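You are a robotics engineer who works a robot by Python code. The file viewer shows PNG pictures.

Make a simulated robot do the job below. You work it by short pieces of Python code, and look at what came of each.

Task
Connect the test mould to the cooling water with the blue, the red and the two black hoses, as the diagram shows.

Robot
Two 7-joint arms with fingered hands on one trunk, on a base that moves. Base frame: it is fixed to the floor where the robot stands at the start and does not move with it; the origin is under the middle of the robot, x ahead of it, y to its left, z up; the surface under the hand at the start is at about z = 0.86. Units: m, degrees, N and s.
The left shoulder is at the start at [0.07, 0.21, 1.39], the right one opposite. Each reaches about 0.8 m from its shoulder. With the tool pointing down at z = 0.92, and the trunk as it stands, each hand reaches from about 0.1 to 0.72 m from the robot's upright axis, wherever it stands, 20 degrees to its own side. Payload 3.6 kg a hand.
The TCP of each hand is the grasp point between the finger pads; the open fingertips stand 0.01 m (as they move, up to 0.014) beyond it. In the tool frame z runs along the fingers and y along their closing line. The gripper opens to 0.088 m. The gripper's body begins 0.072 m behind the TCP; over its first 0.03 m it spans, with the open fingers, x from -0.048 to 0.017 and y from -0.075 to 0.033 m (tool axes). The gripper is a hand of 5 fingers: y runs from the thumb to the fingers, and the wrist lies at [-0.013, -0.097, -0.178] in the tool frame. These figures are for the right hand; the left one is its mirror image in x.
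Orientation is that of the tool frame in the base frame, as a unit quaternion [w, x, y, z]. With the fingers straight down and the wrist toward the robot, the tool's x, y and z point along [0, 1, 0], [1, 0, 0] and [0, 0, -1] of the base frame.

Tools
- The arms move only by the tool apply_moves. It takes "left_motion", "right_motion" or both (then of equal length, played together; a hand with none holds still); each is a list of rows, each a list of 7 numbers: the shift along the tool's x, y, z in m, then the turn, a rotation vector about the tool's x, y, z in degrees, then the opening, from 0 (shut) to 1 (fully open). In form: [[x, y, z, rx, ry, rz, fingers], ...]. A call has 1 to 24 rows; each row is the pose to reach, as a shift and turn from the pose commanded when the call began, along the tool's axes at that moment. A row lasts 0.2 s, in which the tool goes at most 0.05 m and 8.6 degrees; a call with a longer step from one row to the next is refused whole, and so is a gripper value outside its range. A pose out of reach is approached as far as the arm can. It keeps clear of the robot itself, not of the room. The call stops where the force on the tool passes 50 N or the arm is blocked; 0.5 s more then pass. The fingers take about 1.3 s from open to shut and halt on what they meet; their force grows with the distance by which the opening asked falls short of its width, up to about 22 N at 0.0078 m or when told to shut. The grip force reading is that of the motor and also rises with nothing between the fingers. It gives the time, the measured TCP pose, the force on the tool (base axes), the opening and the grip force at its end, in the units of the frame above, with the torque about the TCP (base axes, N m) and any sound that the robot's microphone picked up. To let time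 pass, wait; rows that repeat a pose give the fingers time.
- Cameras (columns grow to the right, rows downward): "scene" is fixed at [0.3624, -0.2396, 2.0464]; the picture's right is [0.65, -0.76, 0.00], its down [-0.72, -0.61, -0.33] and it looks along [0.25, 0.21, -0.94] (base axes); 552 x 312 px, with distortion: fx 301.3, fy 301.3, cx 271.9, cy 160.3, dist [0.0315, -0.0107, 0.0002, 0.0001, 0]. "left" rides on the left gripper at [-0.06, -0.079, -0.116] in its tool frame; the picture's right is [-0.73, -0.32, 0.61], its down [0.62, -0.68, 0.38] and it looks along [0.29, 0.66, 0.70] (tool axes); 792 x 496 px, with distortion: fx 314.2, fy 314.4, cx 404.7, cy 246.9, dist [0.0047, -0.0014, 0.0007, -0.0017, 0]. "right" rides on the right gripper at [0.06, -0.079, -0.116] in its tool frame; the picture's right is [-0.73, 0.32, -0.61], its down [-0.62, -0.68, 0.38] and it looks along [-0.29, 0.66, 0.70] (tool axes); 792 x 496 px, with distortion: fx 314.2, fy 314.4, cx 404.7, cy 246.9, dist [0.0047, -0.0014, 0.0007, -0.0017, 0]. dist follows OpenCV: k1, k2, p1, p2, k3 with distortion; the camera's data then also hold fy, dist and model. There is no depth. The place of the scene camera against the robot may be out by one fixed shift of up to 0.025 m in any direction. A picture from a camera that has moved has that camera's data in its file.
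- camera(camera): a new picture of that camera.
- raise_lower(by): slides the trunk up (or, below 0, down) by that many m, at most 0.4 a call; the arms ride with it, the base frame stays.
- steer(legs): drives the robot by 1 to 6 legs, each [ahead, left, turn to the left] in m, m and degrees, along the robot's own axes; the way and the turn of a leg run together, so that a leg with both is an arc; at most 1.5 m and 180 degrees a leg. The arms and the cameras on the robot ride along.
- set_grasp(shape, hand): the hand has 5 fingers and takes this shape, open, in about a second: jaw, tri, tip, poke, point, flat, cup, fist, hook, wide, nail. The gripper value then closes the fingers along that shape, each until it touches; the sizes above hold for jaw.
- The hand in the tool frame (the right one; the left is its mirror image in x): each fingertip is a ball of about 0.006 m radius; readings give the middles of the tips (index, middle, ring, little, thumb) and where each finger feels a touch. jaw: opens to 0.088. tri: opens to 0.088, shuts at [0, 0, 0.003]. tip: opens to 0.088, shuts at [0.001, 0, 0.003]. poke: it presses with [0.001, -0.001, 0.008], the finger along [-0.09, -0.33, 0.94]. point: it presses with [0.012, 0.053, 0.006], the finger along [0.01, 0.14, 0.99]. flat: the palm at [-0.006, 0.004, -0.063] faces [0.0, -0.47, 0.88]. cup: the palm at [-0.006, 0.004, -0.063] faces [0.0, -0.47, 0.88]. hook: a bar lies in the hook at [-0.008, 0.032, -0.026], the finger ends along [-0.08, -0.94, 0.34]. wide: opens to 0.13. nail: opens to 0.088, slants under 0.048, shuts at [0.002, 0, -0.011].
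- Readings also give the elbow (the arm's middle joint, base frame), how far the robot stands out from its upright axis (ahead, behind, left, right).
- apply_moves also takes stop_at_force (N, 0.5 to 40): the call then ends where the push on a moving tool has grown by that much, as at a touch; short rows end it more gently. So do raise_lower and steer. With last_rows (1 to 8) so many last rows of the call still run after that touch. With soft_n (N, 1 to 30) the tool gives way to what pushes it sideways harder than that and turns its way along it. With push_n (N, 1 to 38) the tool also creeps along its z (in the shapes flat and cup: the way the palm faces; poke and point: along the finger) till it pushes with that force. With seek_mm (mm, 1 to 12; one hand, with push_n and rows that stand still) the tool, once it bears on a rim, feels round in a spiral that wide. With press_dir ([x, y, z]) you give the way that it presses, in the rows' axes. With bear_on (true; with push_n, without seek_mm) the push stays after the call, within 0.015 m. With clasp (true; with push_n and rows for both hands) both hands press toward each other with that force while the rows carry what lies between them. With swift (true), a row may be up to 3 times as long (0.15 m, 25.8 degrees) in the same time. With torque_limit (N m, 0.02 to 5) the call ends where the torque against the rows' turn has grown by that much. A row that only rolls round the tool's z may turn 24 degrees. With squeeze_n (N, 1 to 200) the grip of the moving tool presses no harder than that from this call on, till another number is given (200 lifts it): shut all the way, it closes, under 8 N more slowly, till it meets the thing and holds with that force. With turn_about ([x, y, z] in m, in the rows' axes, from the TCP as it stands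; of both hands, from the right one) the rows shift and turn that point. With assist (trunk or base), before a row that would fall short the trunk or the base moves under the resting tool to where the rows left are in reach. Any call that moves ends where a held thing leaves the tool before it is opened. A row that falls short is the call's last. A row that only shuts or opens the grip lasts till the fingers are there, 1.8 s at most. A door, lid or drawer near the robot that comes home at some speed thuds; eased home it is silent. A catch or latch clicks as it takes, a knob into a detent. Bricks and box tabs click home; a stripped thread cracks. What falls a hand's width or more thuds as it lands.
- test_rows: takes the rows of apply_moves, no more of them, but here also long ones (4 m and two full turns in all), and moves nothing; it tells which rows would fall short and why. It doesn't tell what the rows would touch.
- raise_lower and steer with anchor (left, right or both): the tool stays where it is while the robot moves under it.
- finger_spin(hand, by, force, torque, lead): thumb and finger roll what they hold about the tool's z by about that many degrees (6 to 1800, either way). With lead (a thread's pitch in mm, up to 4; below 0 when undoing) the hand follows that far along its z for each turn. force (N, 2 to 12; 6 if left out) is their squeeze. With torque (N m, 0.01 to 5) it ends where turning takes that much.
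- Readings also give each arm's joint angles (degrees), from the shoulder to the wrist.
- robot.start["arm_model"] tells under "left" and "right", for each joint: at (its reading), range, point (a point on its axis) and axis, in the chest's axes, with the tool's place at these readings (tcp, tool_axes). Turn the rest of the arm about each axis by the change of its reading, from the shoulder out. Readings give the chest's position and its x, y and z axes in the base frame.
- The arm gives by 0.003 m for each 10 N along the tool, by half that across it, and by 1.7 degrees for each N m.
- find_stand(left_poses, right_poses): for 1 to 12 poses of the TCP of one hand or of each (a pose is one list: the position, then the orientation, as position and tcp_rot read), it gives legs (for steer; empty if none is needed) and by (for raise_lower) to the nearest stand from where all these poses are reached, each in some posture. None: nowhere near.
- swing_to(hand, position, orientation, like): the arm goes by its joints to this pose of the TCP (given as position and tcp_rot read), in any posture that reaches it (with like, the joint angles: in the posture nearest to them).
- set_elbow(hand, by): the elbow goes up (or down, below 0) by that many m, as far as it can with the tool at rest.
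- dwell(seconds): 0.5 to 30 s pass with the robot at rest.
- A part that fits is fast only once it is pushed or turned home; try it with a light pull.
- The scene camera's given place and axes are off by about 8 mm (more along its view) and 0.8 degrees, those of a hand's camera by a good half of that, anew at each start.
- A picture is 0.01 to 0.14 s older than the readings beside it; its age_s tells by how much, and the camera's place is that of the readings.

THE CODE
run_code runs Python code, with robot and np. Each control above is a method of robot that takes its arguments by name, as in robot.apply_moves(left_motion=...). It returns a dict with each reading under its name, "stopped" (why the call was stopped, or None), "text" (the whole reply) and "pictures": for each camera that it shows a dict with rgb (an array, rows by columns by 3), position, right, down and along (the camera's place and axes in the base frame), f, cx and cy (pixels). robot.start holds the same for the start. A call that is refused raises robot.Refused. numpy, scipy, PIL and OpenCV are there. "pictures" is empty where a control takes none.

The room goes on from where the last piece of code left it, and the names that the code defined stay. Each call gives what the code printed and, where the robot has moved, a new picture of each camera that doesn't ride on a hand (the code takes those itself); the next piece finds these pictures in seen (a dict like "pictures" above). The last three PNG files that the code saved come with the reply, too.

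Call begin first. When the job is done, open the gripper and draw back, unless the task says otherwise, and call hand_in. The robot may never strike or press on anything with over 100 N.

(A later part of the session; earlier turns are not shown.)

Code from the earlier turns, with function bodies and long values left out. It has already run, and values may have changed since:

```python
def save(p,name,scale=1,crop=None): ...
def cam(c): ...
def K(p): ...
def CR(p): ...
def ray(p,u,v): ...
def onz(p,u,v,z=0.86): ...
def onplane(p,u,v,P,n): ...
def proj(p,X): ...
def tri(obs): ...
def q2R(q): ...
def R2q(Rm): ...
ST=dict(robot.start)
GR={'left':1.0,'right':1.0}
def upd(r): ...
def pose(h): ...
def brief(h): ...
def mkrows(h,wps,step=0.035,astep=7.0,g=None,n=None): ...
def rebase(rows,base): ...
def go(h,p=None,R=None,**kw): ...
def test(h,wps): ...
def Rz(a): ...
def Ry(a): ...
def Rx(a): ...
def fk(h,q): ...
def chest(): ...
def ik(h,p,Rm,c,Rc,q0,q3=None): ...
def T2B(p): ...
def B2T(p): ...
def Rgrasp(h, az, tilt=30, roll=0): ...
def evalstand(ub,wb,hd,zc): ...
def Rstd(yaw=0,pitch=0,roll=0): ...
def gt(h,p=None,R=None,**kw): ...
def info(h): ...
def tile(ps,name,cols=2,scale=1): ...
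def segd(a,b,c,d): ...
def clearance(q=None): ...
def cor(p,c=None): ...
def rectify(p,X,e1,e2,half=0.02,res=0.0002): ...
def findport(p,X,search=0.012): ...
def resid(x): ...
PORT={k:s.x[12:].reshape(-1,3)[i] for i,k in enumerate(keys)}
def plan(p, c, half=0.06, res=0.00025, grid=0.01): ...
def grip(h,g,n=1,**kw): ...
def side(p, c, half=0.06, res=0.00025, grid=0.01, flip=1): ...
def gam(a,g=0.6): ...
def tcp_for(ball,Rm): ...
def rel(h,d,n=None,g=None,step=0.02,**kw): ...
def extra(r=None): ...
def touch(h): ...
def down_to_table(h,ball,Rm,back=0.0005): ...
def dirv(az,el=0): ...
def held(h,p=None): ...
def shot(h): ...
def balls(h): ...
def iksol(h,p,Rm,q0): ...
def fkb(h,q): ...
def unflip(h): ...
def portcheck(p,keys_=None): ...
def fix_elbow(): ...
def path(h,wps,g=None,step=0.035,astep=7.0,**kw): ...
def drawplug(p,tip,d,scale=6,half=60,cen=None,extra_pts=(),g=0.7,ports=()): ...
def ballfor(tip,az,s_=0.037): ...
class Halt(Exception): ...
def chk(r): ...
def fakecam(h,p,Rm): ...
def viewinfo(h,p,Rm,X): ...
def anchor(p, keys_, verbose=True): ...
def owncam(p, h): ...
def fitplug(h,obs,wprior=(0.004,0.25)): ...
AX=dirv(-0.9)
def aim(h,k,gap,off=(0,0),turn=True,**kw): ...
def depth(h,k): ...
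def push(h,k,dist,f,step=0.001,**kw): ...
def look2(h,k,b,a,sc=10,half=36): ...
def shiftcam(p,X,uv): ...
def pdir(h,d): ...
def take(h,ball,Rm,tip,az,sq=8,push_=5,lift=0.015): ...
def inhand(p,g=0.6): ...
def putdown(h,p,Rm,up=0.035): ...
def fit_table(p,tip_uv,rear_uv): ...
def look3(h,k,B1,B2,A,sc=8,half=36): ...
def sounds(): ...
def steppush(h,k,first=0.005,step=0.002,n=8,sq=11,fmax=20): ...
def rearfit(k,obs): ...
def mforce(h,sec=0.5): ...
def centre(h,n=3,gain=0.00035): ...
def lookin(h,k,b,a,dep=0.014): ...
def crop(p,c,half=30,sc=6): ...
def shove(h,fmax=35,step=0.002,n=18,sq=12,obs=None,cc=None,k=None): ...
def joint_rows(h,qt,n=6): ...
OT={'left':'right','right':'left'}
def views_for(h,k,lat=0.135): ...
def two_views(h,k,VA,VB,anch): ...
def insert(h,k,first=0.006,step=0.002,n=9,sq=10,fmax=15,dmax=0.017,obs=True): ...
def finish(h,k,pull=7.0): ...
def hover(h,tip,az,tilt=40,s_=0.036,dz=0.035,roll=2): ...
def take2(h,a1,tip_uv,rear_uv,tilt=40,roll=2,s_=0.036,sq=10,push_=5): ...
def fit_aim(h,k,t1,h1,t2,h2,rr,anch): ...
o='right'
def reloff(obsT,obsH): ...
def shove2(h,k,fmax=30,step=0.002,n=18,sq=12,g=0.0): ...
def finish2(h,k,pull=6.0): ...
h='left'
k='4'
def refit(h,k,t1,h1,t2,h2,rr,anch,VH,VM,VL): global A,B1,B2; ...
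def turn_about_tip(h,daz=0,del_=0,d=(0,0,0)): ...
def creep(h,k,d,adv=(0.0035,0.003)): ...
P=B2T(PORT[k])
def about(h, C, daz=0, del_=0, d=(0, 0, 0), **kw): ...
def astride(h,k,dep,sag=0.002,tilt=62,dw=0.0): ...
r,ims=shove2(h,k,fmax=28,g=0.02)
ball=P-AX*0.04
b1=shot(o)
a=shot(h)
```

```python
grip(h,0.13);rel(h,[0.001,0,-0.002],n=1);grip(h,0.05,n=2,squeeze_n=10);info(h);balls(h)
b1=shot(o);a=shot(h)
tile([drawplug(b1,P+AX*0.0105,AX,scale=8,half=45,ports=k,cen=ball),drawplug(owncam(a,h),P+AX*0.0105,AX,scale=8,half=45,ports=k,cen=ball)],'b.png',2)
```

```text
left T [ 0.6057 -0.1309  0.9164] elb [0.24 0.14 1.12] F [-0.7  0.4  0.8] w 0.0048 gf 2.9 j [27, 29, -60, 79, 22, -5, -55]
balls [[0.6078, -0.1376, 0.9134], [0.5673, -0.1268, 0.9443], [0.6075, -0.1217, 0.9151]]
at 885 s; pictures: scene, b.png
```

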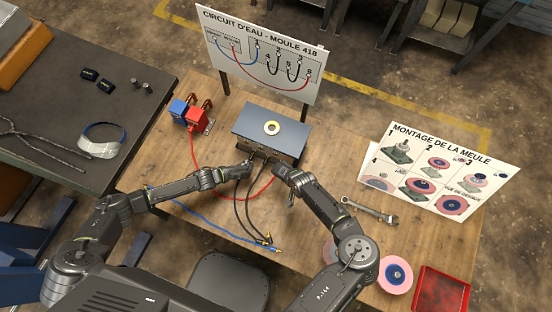

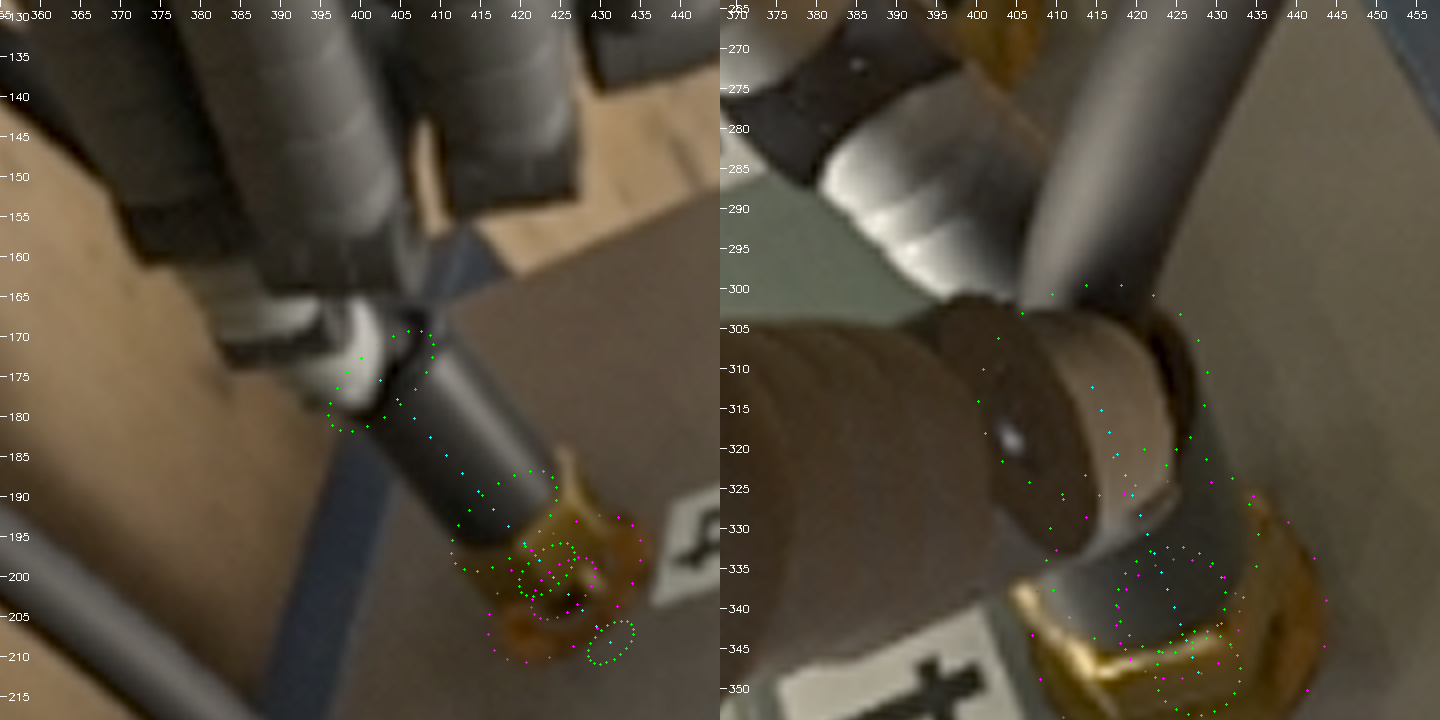

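```python
r,ims=shove2(h,k,fmax=24,g=0.035,n=9)
touch(h);tile(ims,'a.png',4)
```

```text
0 balls [[-46.3, -7.3, -0.3], [-47.1, 7.6, 0.9]] F [-2.4 -0.  -0.3] gf 3.0 []
1 balls [[-44.0, -7.0, -0.3], [-45.0, 9.0, 1.4]] F [-3.8  0.1 -0.5] gf 0.2 []
2 balls [[-44.1, -6.1, -0.9], [-45.2, 9.5, -0.9]] F [-4.5 -0.  -0.1] gf 0.2 []
3 balls [[-42.9, -6.3, -0.7], [-44.0, 9.3, -0.7]] F [-6.7  1.   0.2] gf 0.6 []
4 balls [[-41.1, -7.5, 0.8], [-43.4, 7.3, -0.1]] F [-11.8   1.7   0.3] gf 0.8 []
5 balls [[-41.1, -7.5, -0.1], [-43.4, 7.3, -1.0]] F [-12.9   0.8  -0.1] gf 0.0 []
6 balls [[-38.7, -5.6, -0.8], [-41.1, 9.8, -2.3]] F [-14.3  -0.5   0. ] gf 0.6 []
7 balls [[-36.5, -9.5, -0.5], [-38.2, 7.6, -1.9]] F [-14.7   0.3  -0.4] gf 0.4 ['heard: snap']
    left_touch: [[0.0004, 0.0056, 0.0065], -, -, -, [-0.001, -0.0077, 0.0067]]
    tips [[-1.0, 8.8, 3.7], [7.0, -2.8, -42.0], [-3.2, -8.3, 2.7]] w 0.0027 gf 0.4
at 890 s; pictures: scene, a.png
```

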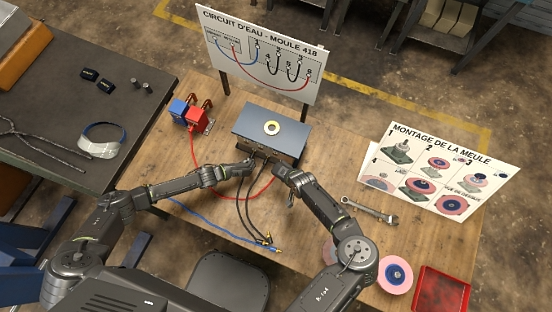

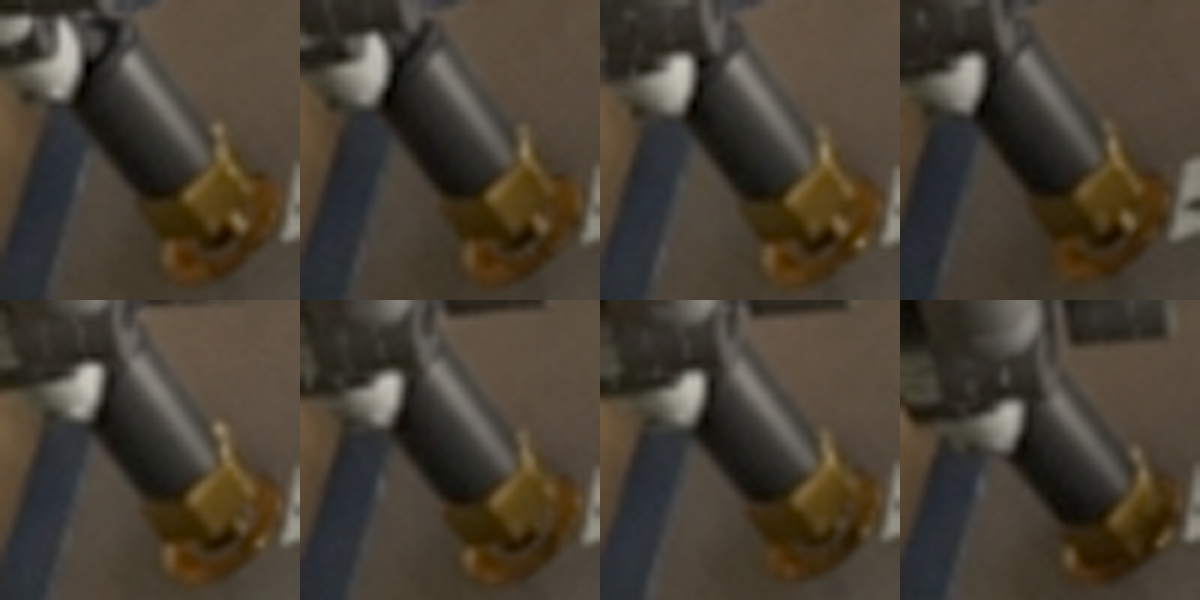

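```python
def finish2(h,k,pull=5.5):
    rel(h,-AX*0.008,n=2);print(B2T(ST[h+'_force']).round(1),sounds());grip(h,0.0,squeeze_n=12)
    for i in range(6):
        r=rel(h,-AX*0.002,n=1);F=B2T(ST[h+'_force']);print('pull',F.round(1),sounds())
        if F[0]>pull or r['stopped'] or sounds(): break
    im=crop(shot(OT[h]),B2T(PORT[k])-AX*0.018,25,8)
    rel(h,AX*0.003,n=1);grip(h,0.32);rel(h,[-0.006,0,0.04])
    return [im,crop(shot(OT[h]),B2T(PORT[k])-AX*0.018,25,8)]
tile(finish2(h,k),'a.png',2);info(h)
# clear both hands and look at the loose right-hand ends
chk(gt('left',[0.55,-0.03,1.03],Rgrasp('left',0,35,0),step=0.03))
chk(gt('right',[0.56,-0.31,1.0],Rgrasp('right',-15,15),step=0.03))
chk(gt('right',[0.46,-0.33,0.99],Rgrasp('right',-15,10),step=0.03))
b=shot('right');save(b,'b.png');save(plan(owncam(b,'right'),[0.43,-0.27,0.869],half=0.14,res=0.0004,grid=0.02),'c.png')
```

```text
[-0.9  0.9 -0.2] []
STOPPED stopped in row 1 (left hand): the held thing left the tool; the commanded pose is now the measured one
pull [ 0.4 -0.8 -0.5] []
STOPPED stopped in row 1 (left hand): the held thing left the tool; the commanded pose is now the measured one
left T [ 0.6073 -0.1307  0.9572] elb [0.24 0.15 1.13] F [-0.1 -0.8  0.3] w 0.0275 gf 0.1 j [28, 32, -59, 88, 22, -12, -52]
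left T [ 0.5488 -0.0321  1.0304] elb [0.25 0.26 1.25] F [ 0.  -0.5  0.4] w 0.0275 gf 0.1 j [50, 58, -73, 108, 72, -30, -58]
right T [ 0.5608 -0.3092  0.999 ] elb [ 0.35 -0.59  1.33] F [-0.1 -0.2  0.5] w 0.0298 gf 0.0 j [87, 42, -120, 97, 77, -19, -17]
right T [ 0.46   -0.3294  0.9928] elb [ 0.3  -0.64  1.32] F [ 0.4 -0.  -0.6] w 0.0298 gf 0.1 j [82, 54, -118, 116, 58, -23, -1]
at 902 s; pictures: scene, a.png, b.png, c.png
```

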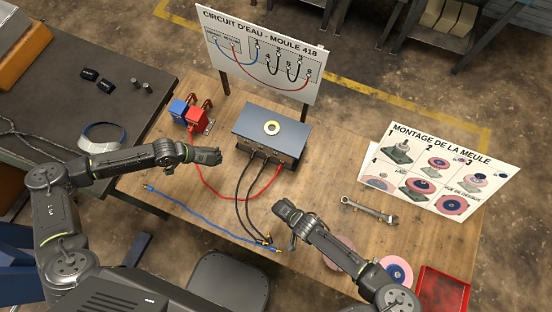

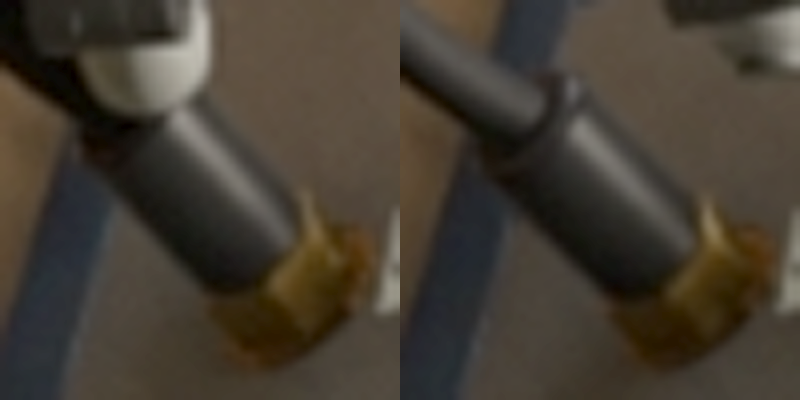

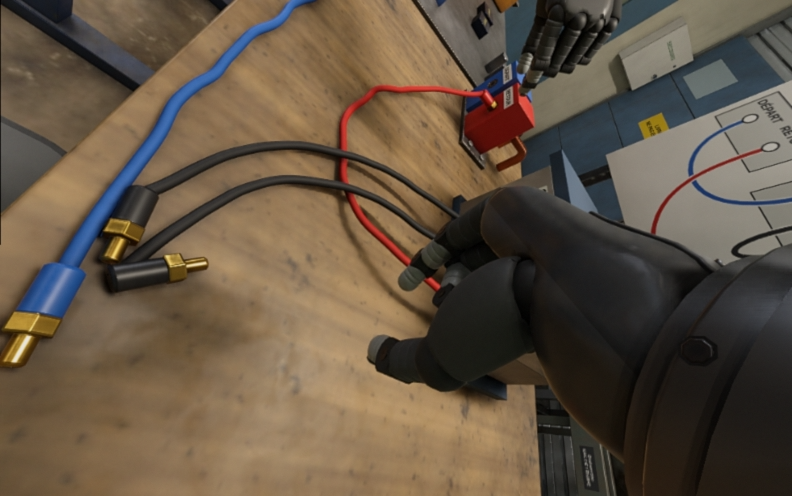

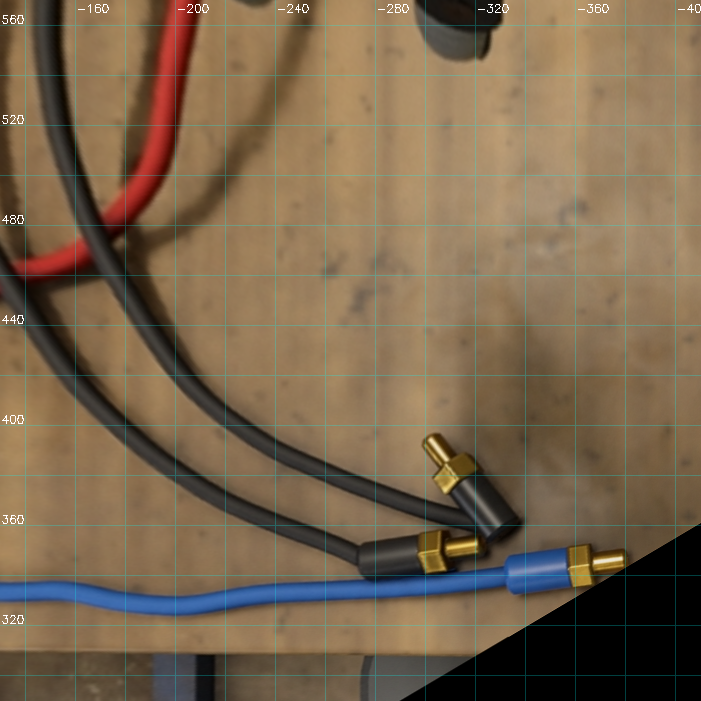

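```python
h='right';o='left'
for az_,tl in [(-110,0),(-110,15),(-100,25),(-60,15),(-60,40),(-100,40)]:
    Rm=Rgrasp(h,az_,tl,0);q,e,el=iksol(h,tcp_for(np.array([0.389,-0.24,0.868]),Rm),Rm,[20,30,-50,100,0,-30,-60]);print(az_,tl,q.round(),round(e,4),el.round(2))
print(robot.start['arm_model']['right']['range'])
Rm=Rgrasp(h,-110,10,0)
print(test(h,[(T2B([0.41,-0.26,0.95]),Rgrasp(h,-60,10,0)),(T2B([0.389,-0.24,0.91]),Rm),(T2B([0.389,-0.24,0.871]),Rm)]))
```

```text
-110 0 [ -3.  11. -49. 105. -30. -81.  72.] 0.0016 [ 0.1  -0.44  1.06]
-110 15 [ -9.  -3. -40.  97. -48. -81.  56.] 0.0085 [ 0.08 -0.37  1.06]
-100 25 [ -8.  -5. -42.  94. -53. -81.  45.] 0.0068 [ 0.08 -0.36  1.06]
-60 15 [ -3.  19. -50. 109. -18. -63.  24.] 0.0 [ 0.11 -0.49  1.06]
-60 40 [ -9.   7. -50.  99. -52. -66.  19.] 0.0 [ 0.07 -0.42  1.06]
-100 40 [ -9. -15. -37.  83. -70. -81.  39.] 0.0093 [ 0.08 -0.31  1.07]
[[-66.0, 170.0], [-23.0, 147.0], [-147.0, 147.0], [2.0, 144.0], [-164.0, 164.0], [-81.0, 81.0], [-172.0, 172.0]]
every row is in reach
right fingertips at the last pose, as now bent (base frame): [[0.461, -0.121, 0.865], [0.438, -0.119, 0.91], [0.435, -0.132, 0.918], [0.433, -0.141, 0.926], [0.42, -0.119, 0.868]]
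at 902 s; pictures: scene
```

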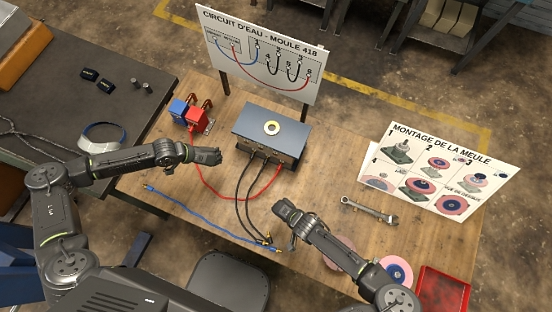

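```python
upd(robot.set_elbow(hand=h,by=-0.15));info(h)
chk(gt(h,[0.42,-0.27,0.95],Rgrasp(h,-60,10,0),step=0.03))
Rm=Rgrasp(h,-108,5,0);grip(h,0.22)
ballp=np.array([0.389,-0.24,0.868])
chk(gt(h,tcp_for(ballp,Rm)+[0,0,0.03],Rm));balls(h)
b=shot(h);save(b,'b.png');save(plan(owncam(b,h),[0.385,-0.26,0.866],half=0.09,res=0.00025,grid=0.01),'c.png')
```

```text
right T [ 0.4596 -0.3289  0.9926] elb [ 0.21 -0.63  1.18] F [-0.2 -0.8  0.2] w 0.0298 gf 0.1 j [25, 50, -48, 116, 60, -55, -30]
right T [ 0.4197 -0.2704  0.9475] elb [ 0.15 -0.54  1.09] F [ 0.8  0.5 -0.5] w 0.0298 gf 0.0 j [6, 28, -47, 122, 0, -73, 23]
right T [ 0.3889 -0.2414  0.9012] elb [ 0.06 -0.38  1.06] F [ 0.2 -0.6  0. ] w 0.0188 gf 0.0 j [-12, -2, -37, 109, -40, -81, 50]
balls [[0.4032, -0.2464, 0.897], [0.385, -0.2441, 0.9417], [0.3736, -0.2362, 0.899]]
at 909 s; pictures: scene, b.png, c.png
```

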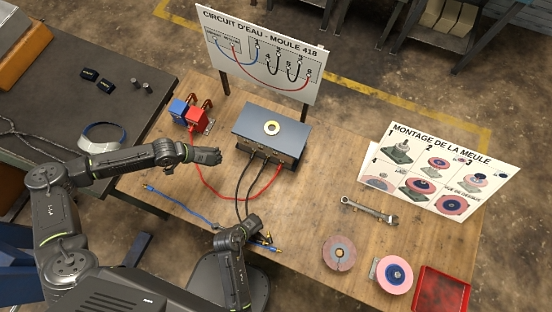

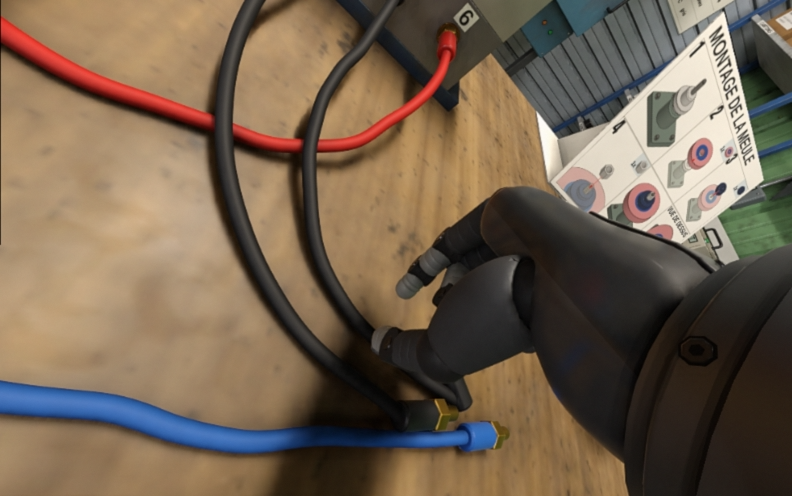

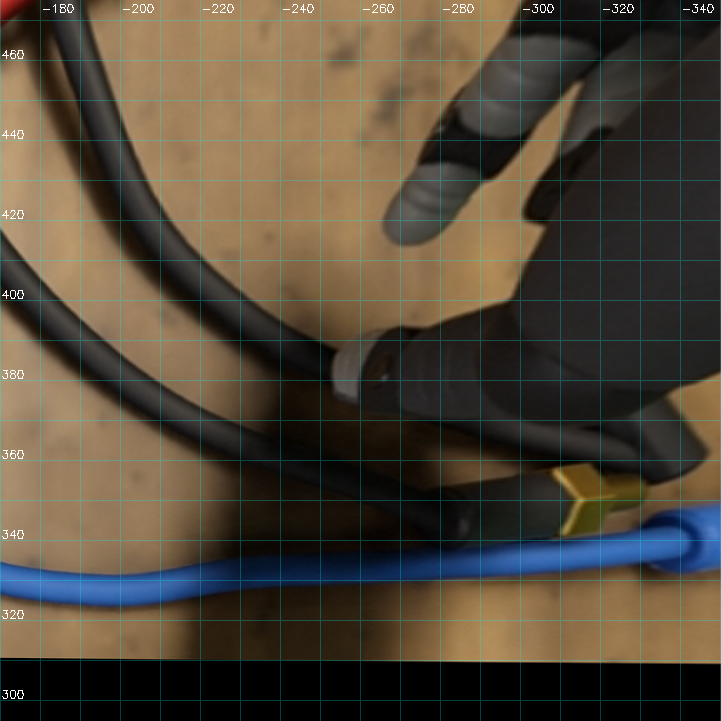

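```python
def pinch_hose(h,ballp,Rm,sq=7):
    chk(go(h,T2B(tcp_for(ballp,Rm)+[0,0,0.008]),Rm,step=0.012,stop_at_force=4))
    r=rel(h,[0,0,-0.013],step=0.002,stop_at_force=2.0);balls(h)
    grip(h,GR[h],n=5,push_n=4,press_dir=pdir(h,[0,0,-1]),bear_on=True)
    grip(h,0.0,n=2,squeeze_n=sq,push_n=4,press_dir=pdir(h,[0,0,-1]));touch(h);balls(h)
    r=rel(h,[0,0,0.02],step=0.005);touch(h);return r
ballp=np.array([0.390,-0.24,0.868])
pinch_hose(h,ballp,Rgrasp(h,-108,5,2))
b=shot(h);save(b,'b.png')
```

```text
STOPPED stopped in row 7 (right hand): the force on the tool changed by as much as was asked; the commanded pose now lies on the row's line, as far along as the tool got
balls [[0.4055, -0.2451, 0.8679], [0.3859, -0.2421, 0.912], [0.3754, -0.235, 0.8685]]
    tips [[0.8, 4.2, 3.9], [-6.5, -3.9, -42.8], [-0.5, -10.6, 4.0]] w 0.0 gf 6.6
balls [[0.3948, -0.2397, 0.8689], [0.3847, -0.2398, 0.9158], [0.3803, -0.2363, 0.8684]]
    tips [[1.4, 4.9, 2.8], [-6.3, -1.2, -49.1], [-1.2, -9.8, 3.0]] w 0.0 gf 6.5
at 918 s; pictures: scene, b.png
```

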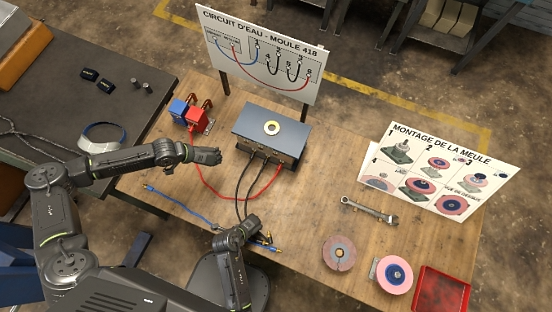

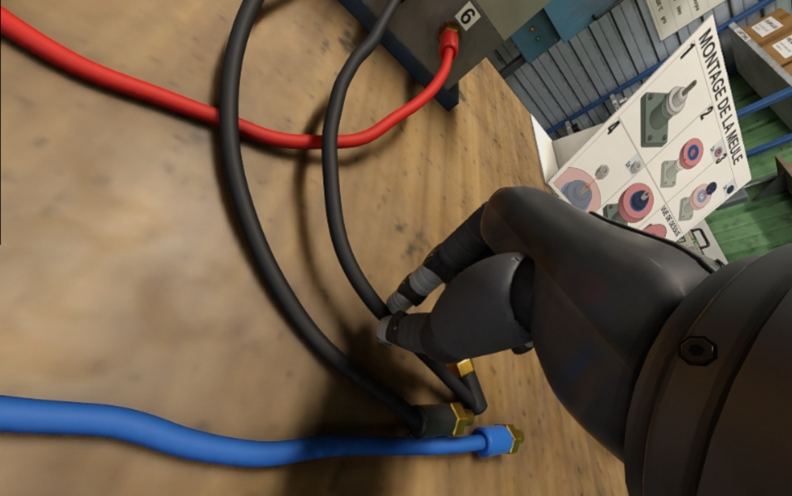

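```python
r=gt(h,[0.41,-0.24,0.925],Rgrasp(h,-100,5,2),step=0.012);touch(h)
r=gt(h,[0.44,-0.245,0.95],Rgrasp(h,-85,5,2),step=0.012);touch(h)
b=shot(h);a=shot(o);tile([b,a],'b.png',1)
```

```text
right T [ 0.4092 -0.2408  0.9251] elb [ 0.06 -0.38  1.05] F [-0.4  0.7 -0.8] w 0.0 gf 7.0 j [-10, -1, -36, 112, -37, -79, 42]
    tips [[1.4, 4.9, 2.8], [-6.3, -1.2, -49.1], [-0.4, -9.6, 3.2]] w 0.0 gf 7.0
right T [ 0.4408 -0.2448  0.9493] elb [ 0.11 -0.41  1.05] F [ 0.7 -0.  -1. ] w 0.0 gf 7.3 j [-4, 4, -34, 116, -22, -78, 27]
    tips [[1.4, 4.9, 2.8], [-6.3, -1.2, -49.1], [-0.4, -9.6, 3.2]] w 0.0 gf 7.3
at 921 s; pictures: scene, b.png
```

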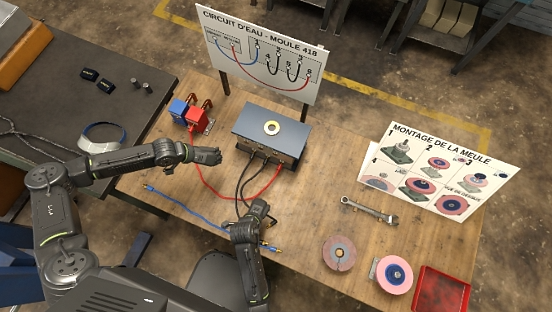

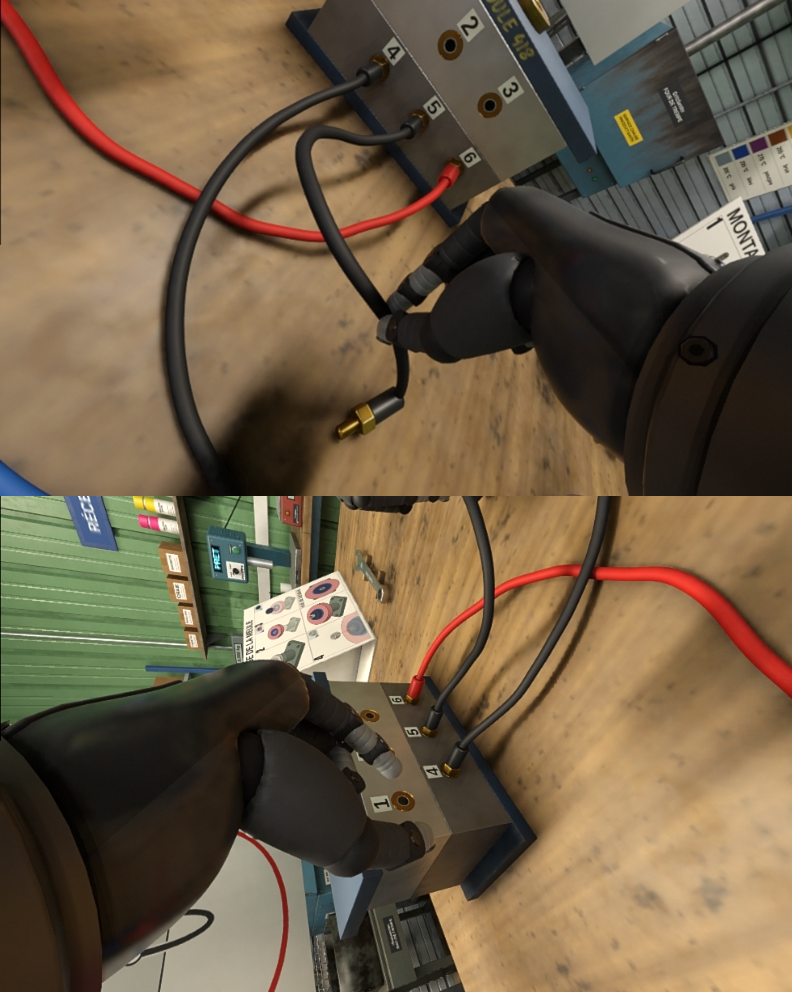

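```python
chk(gt(o,[0.50,-0.06,1.0],Rgrasp(o,-10,15,0),step=0.03))
a=shot(o);A=cor(owncam(a,o));Bc=cor(owncam(b,h))
print(proj(Bc,T2B([0.44,-0.31,0.92])),proj(Bc,T2B([0.44,-0.31,0.87])),proj(A,T2B([0.44,-0.31,0.9])))
save(a,'a.png')
```

```text
left T [ 0.4988 -0.0605  0.9992] elb [0.27 0.24 1.24] F [ 1.   0.2 -0.5] w 0.0275 gf 0.1 j [54, 51, -76, 101, 92, -48, -68]
[[433.7529 389.3923]] [[381.7606 393.9928]] [[403.6331 127.1363]]
at 925 s; pictures: scene, a.png
```

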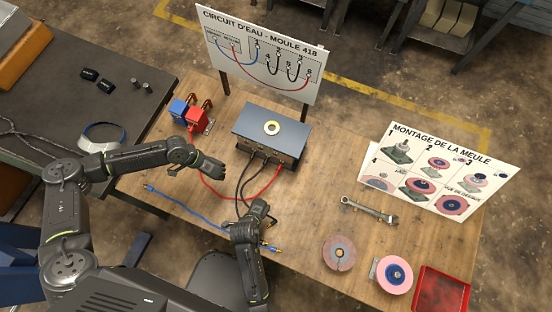

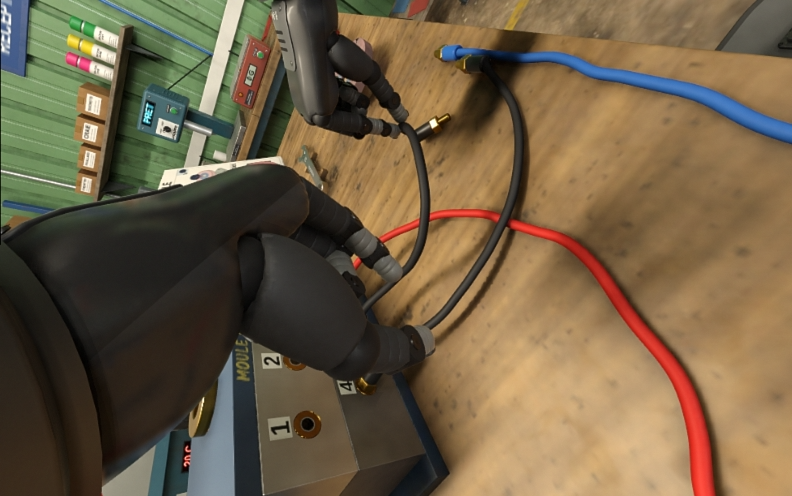

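```python
X1,e1=tri([(Bc,338,434),(A,450,117)]);X2,e2=tri([(Bc,400,400),(A,419,134)])
X1,X2=B2T(X1),B2T(X2);d=X1-X2;print(X1,e1,X2,e2,np.linalg.norm(d),'az',np.degrees(np.arctan2(d[1],d[0])),'el',np.degrees(np.arcsin(d[2]/np.linalg.norm(d))))
tile([crop(b,(375,390),60,5),crop(a,(425,130),60,5)],'a.png',2)
```

```text
[ 0.4052 -0.2978  0.8583] [0.0011 0.0011] [ 0.441  -0.3224  0.8722] [0.0035 0.0035] 0.045621742917943874 az 145.51027912883555 el -17.751339404174775
at 925 s; pictures: a.png
```

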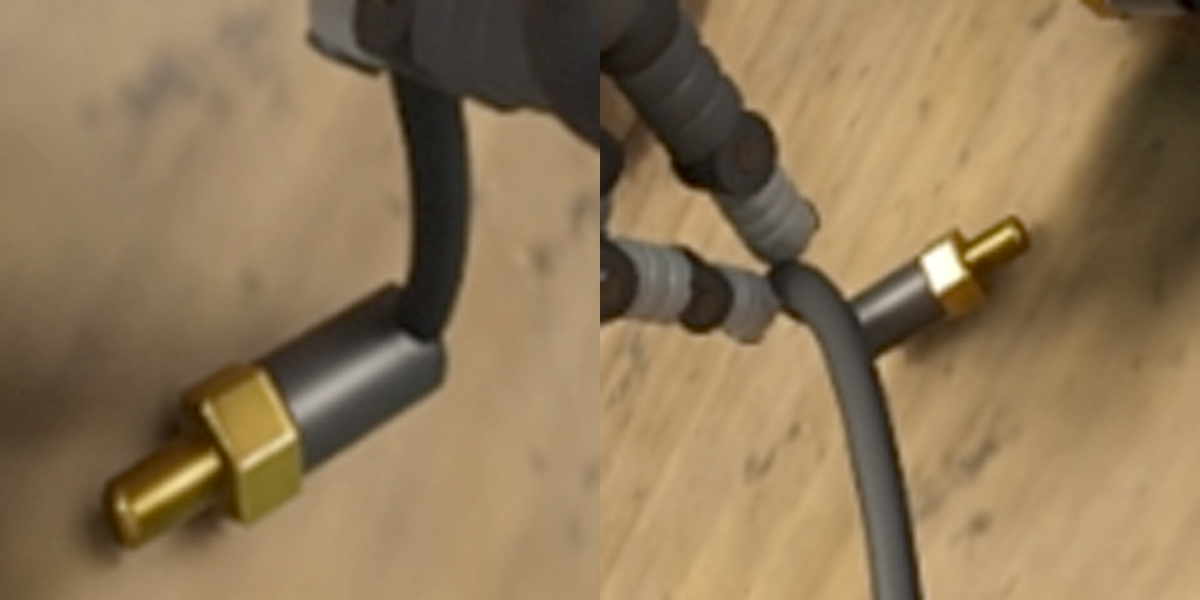

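```python
r=gt(h,[0.455,-0.25,0.985],Rgrasp(h,-85,5,2),step=0.01);touch(h)
r=gt(h,[0.475,-0.255,1.01],Rgrasp(h,-85,5,2),step=0.01);touch(h)
robot.dwell(seconds=1.0)
b=shot(h);a=shot(o);tile([b,a],'b.png',1)
```

```text
right T [ 0.4561 -0.2508  0.9846] elb [ 0.1  -0.38  1.05] F [-0.4 -0.1 -0.3] w 0.0 gf 6.2 j [-4, -3, -28, 119, -22, -81, 16]
    tips [[1.4, 4.9, 2.8], [-6.3, -1.2, -49.1], [0.4, -8.4, 3.0]] w 0.0 gf 6.2
  > right hand out of reach, approached as far as the arm can: row 3 (row 3: the arm would meet the robot's body; short by 0.009 m and 0.0 degrees)
off by 0.0178
right T [ 0.4653 -0.2517  0.9954] elb [ 0.1  -0.35  1.06] F [ 0.4 -0.5 -0.8] w 0.0 gf 7.0 j [-4, -9, -24, 119, -23, -81, 10]
    tips [[1.4, 4.9, 2.8], [-6.3, -1.2, -49.1], [0.4, -8.4, 3.0]] w 0.0 gf 7.0
at 929 s; pictures: scene, b.png
```

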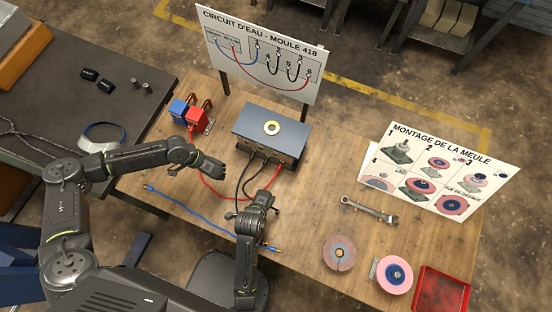

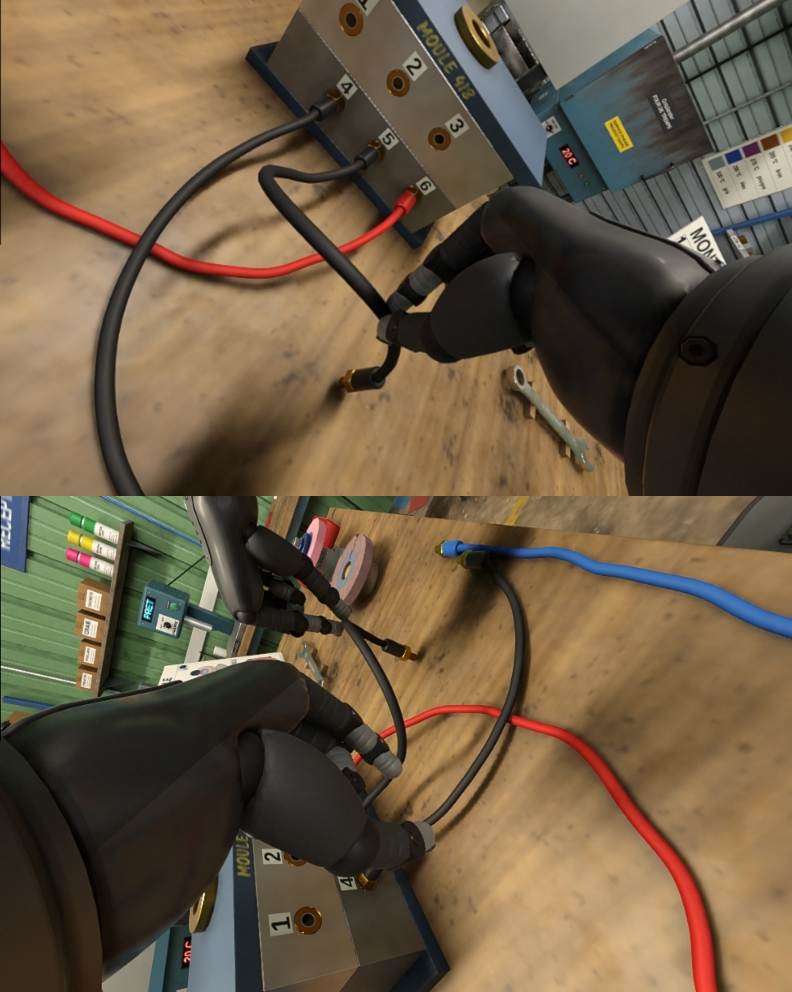

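```python
A=cor(owncam(a,o));Bc=cor(owncam(b,h))
X1,e1=tri([(Bc,340,384),(A,416,162)]);X2,e2=tri([(Bc,378,376),(A,386,149)])
X1,X2=B2T(X1),B2T(X2);d=X1-X2;print(X1,e1,X2,e2,np.linalg.norm(d),'az',np.degrees(np.arctan2(d[1],d[0])),'el',np.degrees(np.arcsin(d[2]/np.linalg.norm(d))))
tile([crop(b,(365,375),50,6),crop(a,(395,150),50,6)],'a.png',2)
```

```text
[ 0.4712 -0.3101  0.863 ] [0.0011 0.0011] [ 0.4735 -0.3107  0.9097] [0.0021 0.0021] 0.04679268866002798 az 165.77245604578647 el -87.04847052668168
at 929 s; pictures: a.png
```

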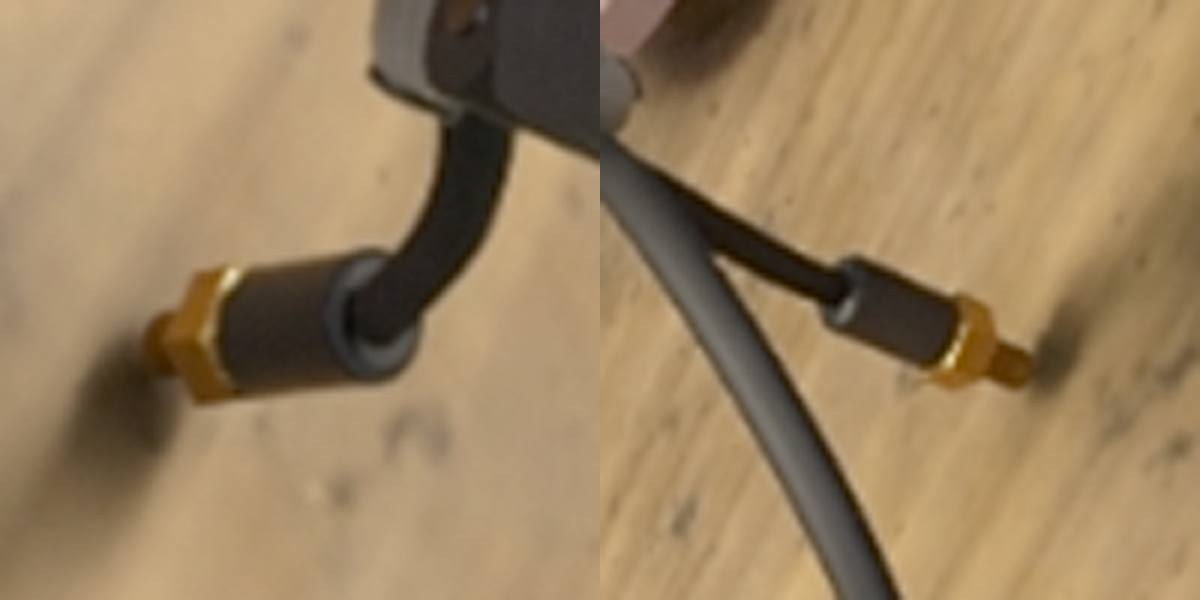

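```python
r=gt(h,[0.468,-0.258,1.003],Rgrasp(h,-62,5,2),step=0.006,astep=3);robot.dwell(seconds=1.0)
ims=[]
for pp in ([0.466,-0.255,0.992],[0.45,-0.245,0.982],[0.435,-0.235,0.96],[0.42,-0.222,0.925],[0.41,-0.205,0.89]):
    r=gt(h,pp,Rgrasp(h,-62,5,2),step=0.006);a=shot(o);ims.append(crop(a,[0.46,-0.28,0.89],60,3))
touch(h)
b=shot(h);tile(ims,'a.png',3);save(b,'b.png')
```

```text
right T [ 0.4672 -0.2572  1.0026] elb [ 0.11 -0.35  1.06] F [ 0.7 -0.3 -0.2] w 0.0 gf 6.3 j [-4, -9, -16, 122, -5, -81, -16]
right T [ 0.4632 -0.2553  0.9927] elb [ 0.11 -0.38  1.06] F [-0.7 -0.7 -0.6] w 0.0 gf 7.7 j [-3, -5, -18, 120, -2, -80, -14]
right T [ 0.4517 -0.2444  0.9823] elb [ 0.11 -0.4   1.05] F [-0.7 -0.1 -0.6] w 0.0 gf 7.6 j [-4, 2, -24, 121, -2, -77, -5]
right T [ 0.4349 -0.2365  0.9595] elb [ 0.11 -0.44  1.06] F [-0.1  0.7  0.1] w 0.0 gf 6.7 j [-3, 9, -32, 119, -2, -73, 4]
right T [ 0.4212 -0.2208  0.9265] elb [ 0.11 -0.46  1.06] F [-0.7 -0.7  0.1] w 0.0 gf 6.4 j [-2, 13, -39, 115, -5, -67, 14]
right T [ 0.4099 -0.2054  0.8883] elb [ 0.1  -0.45  1.06] F [-0.2 -0.   0.3] w 0.0 gf 7.1 j [-5, 12, -41, 108, -10, -60, 17]
    tips [[1.4, 4.9, 2.8], [-6.3, -1.2, -49.1], [0.4, -8.4, 3.0]] w 0.0 gf 7.1
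at 941 s; pictures: scene, a.png, b.png
```

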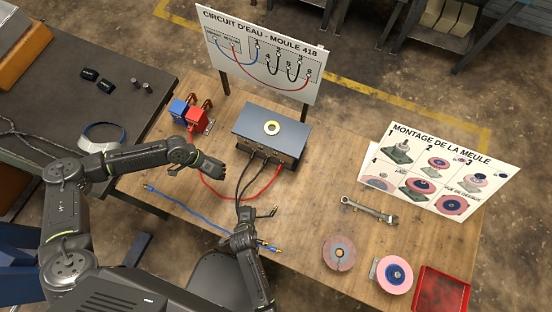

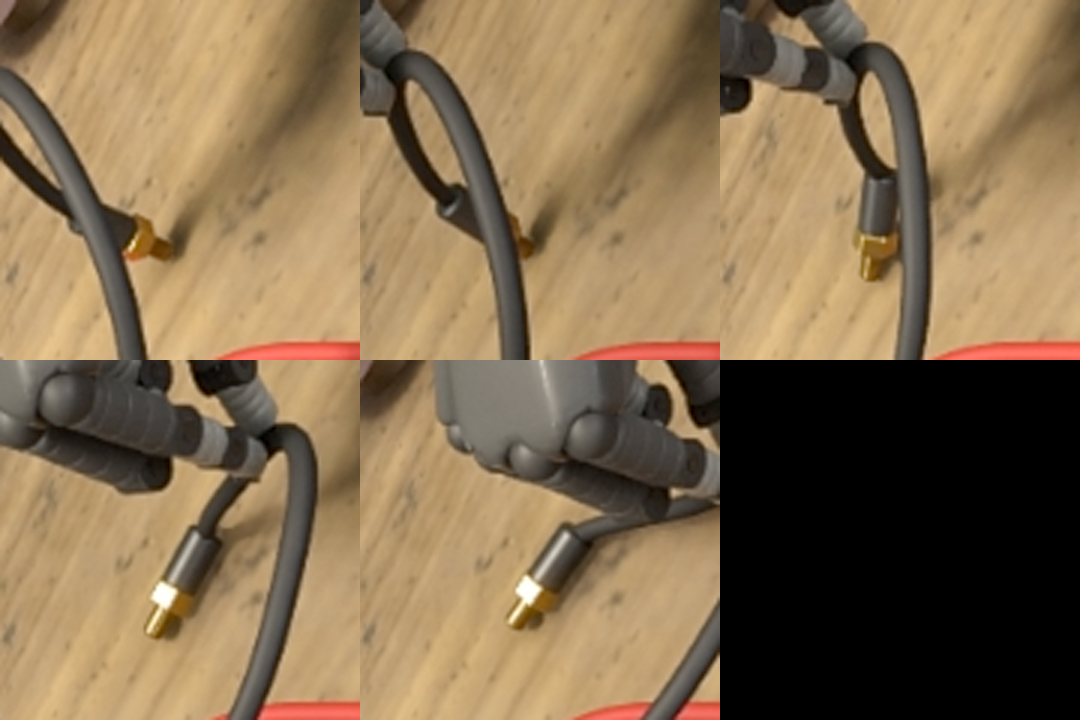

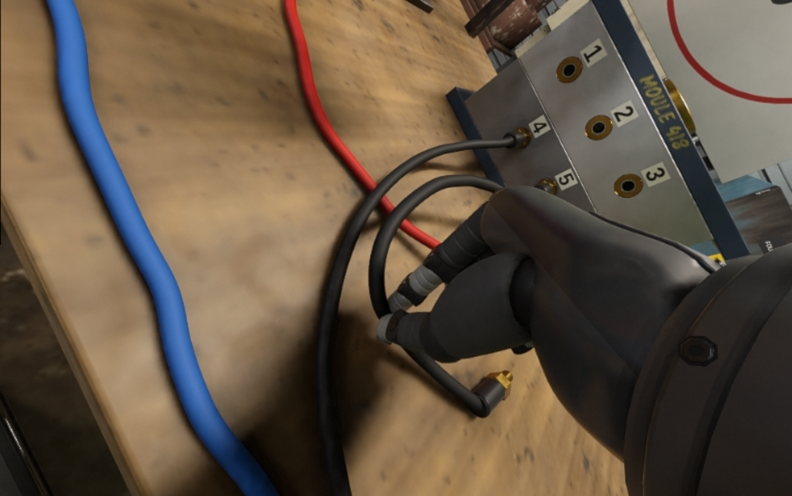

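```python
r=gt(h,[0.412,-0.205,0.873],Rgrasp(h,-62,5,2),step=0.004,stop_at_force=2)
grip(h,0.1);grip(h,0.22);rel(h,[0,0,0.05],step=0.012)
chk(gt(h,[0.45,-0.30,0.94],Rgrasp(h,-20,25,0),step=0.025));grip(h,0.32)
b=shot(h);save(b,'b.png');save(plan(owncam(b,h),[0.44,-0.28,0.869],half=0.11,res=0.0003,grid=0.01),'c.png')
```

```text
right T [ 0.4113 -0.2061  0.8739] elb [ 0.11 -0.46  1.06] F [-0.8  0.5  0.8] w 0.0 gf 7.0 j [-2, 14, -44, 105, -10, -58, 21]
right T [ 0.4506 -0.2996  0.9398] elb [ 0.18 -0.6   1.13] F [ 0.1  0.1 -0.3] w 0.0186 gf 0.1 j [13, 43, -51, 117, 23, -48, -18]
at 950 s; pictures: scene, b.png, c.png
```

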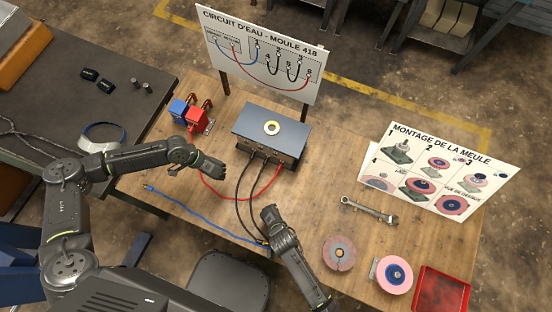

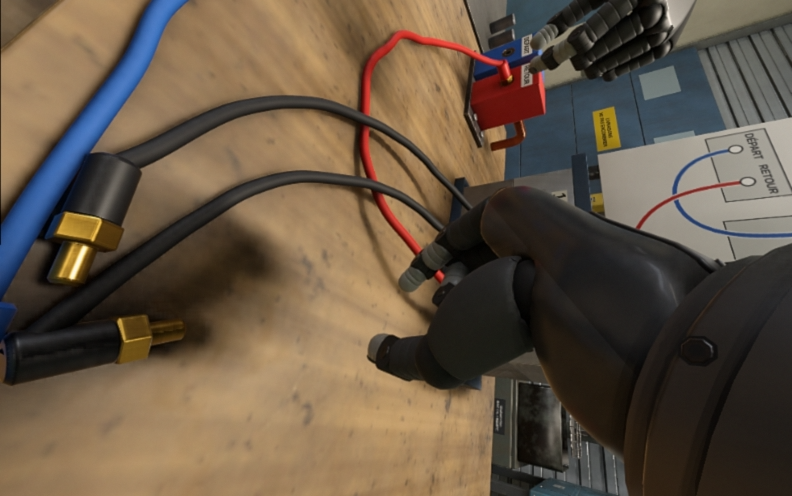

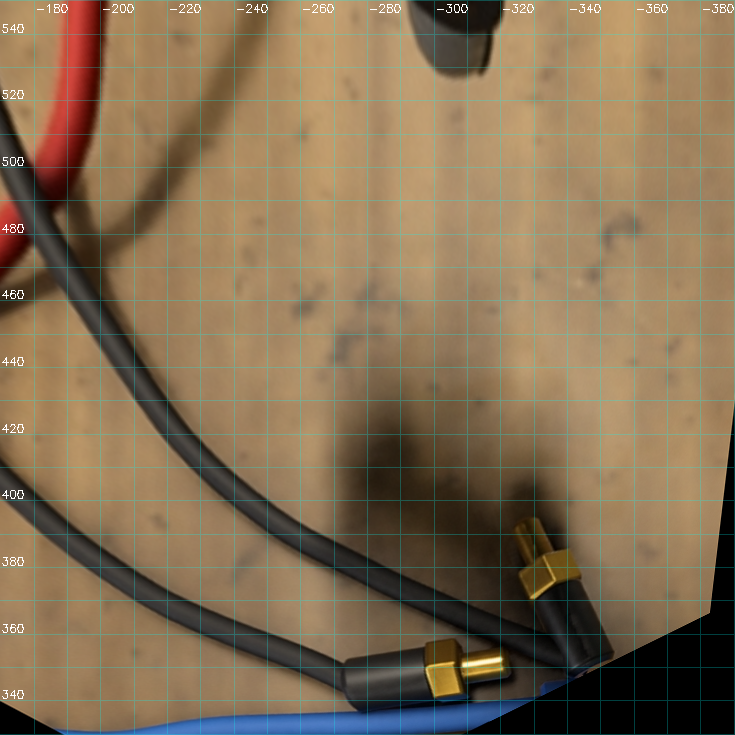

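```python
Rm=Rgrasp(h,0,30,2)
chk(gt(h,tcp_for(np.array([0.388,-0.325,0.90]),Rm),Rm,step=0.02))
b0=shot(h);balls(h)
save(plan(owncam(b0,h),[0.375,-0.33,0.869],half=0.06,res=0.0002,grid=0.01),'c.png')
```

```text
right T [ 0.3858 -0.3246  0.9036] elb [ 0.15 -0.65  1.18] F [-0.4 -0.6 -0.3] w 0.0277 gf 0.1 j [12, 57, -63, 116, 32, -22, -37]
balls [[0.3879, -0.3037, 0.9022], [0.3723, -0.329, 0.9401], [0.3868, -0.3454, 0.9018]]
at 951 s; pictures: scene, c.png
```

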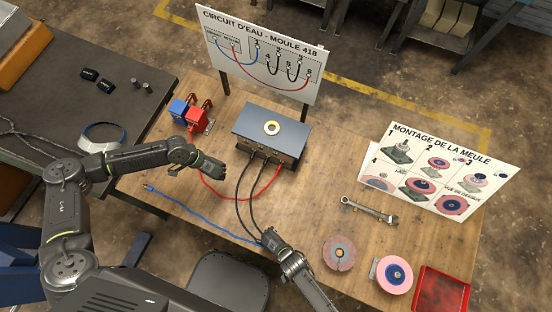

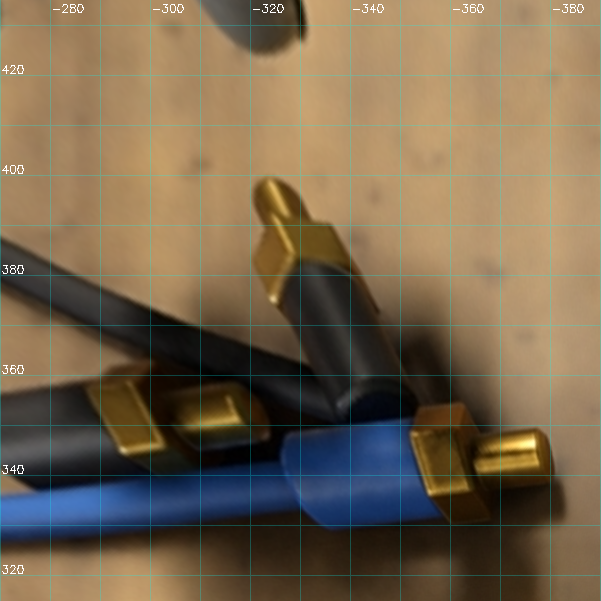

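```python
chk(gt(h,tcp_for(np.array([0.389,-0.329,0.8695]),Rm),Rm,step=0.006,stop_at_force=2));balls(h)
r=rel(h,[0.001,-0.036,0],step=0.003,stop_at_force=2.5);balls(h)
rel(h,[0,0.006,0],n=1);rel(h,[-0.005,0,0.032],step=0.01)
b0=shot(h)
save(plan(owncam(b0,h),[0.375,-0.34,0.869],half=0.06,res=0.0002,grid=0.01),'c.png')
```

```text
right T [ 0.3887 -0.3308  0.8717] elb [ 0.16 -0.64  1.17] F [0.3 0.  0. ] w 0.0277 gf 0.1 j [14, 55, -68, 110, 35, -18, -41]
balls [[0.3906, -0.3099, 0.8703], [0.3756, -0.3353, 0.9084], [0.39, -0.3516, 0.87]]
balls [[0.3898, -0.3445, 0.8689], [0.3748, -0.3697, 0.9071], [0.3899, -0.3854, 0.8676]]
at 958 s; pictures: scene, c.png
```

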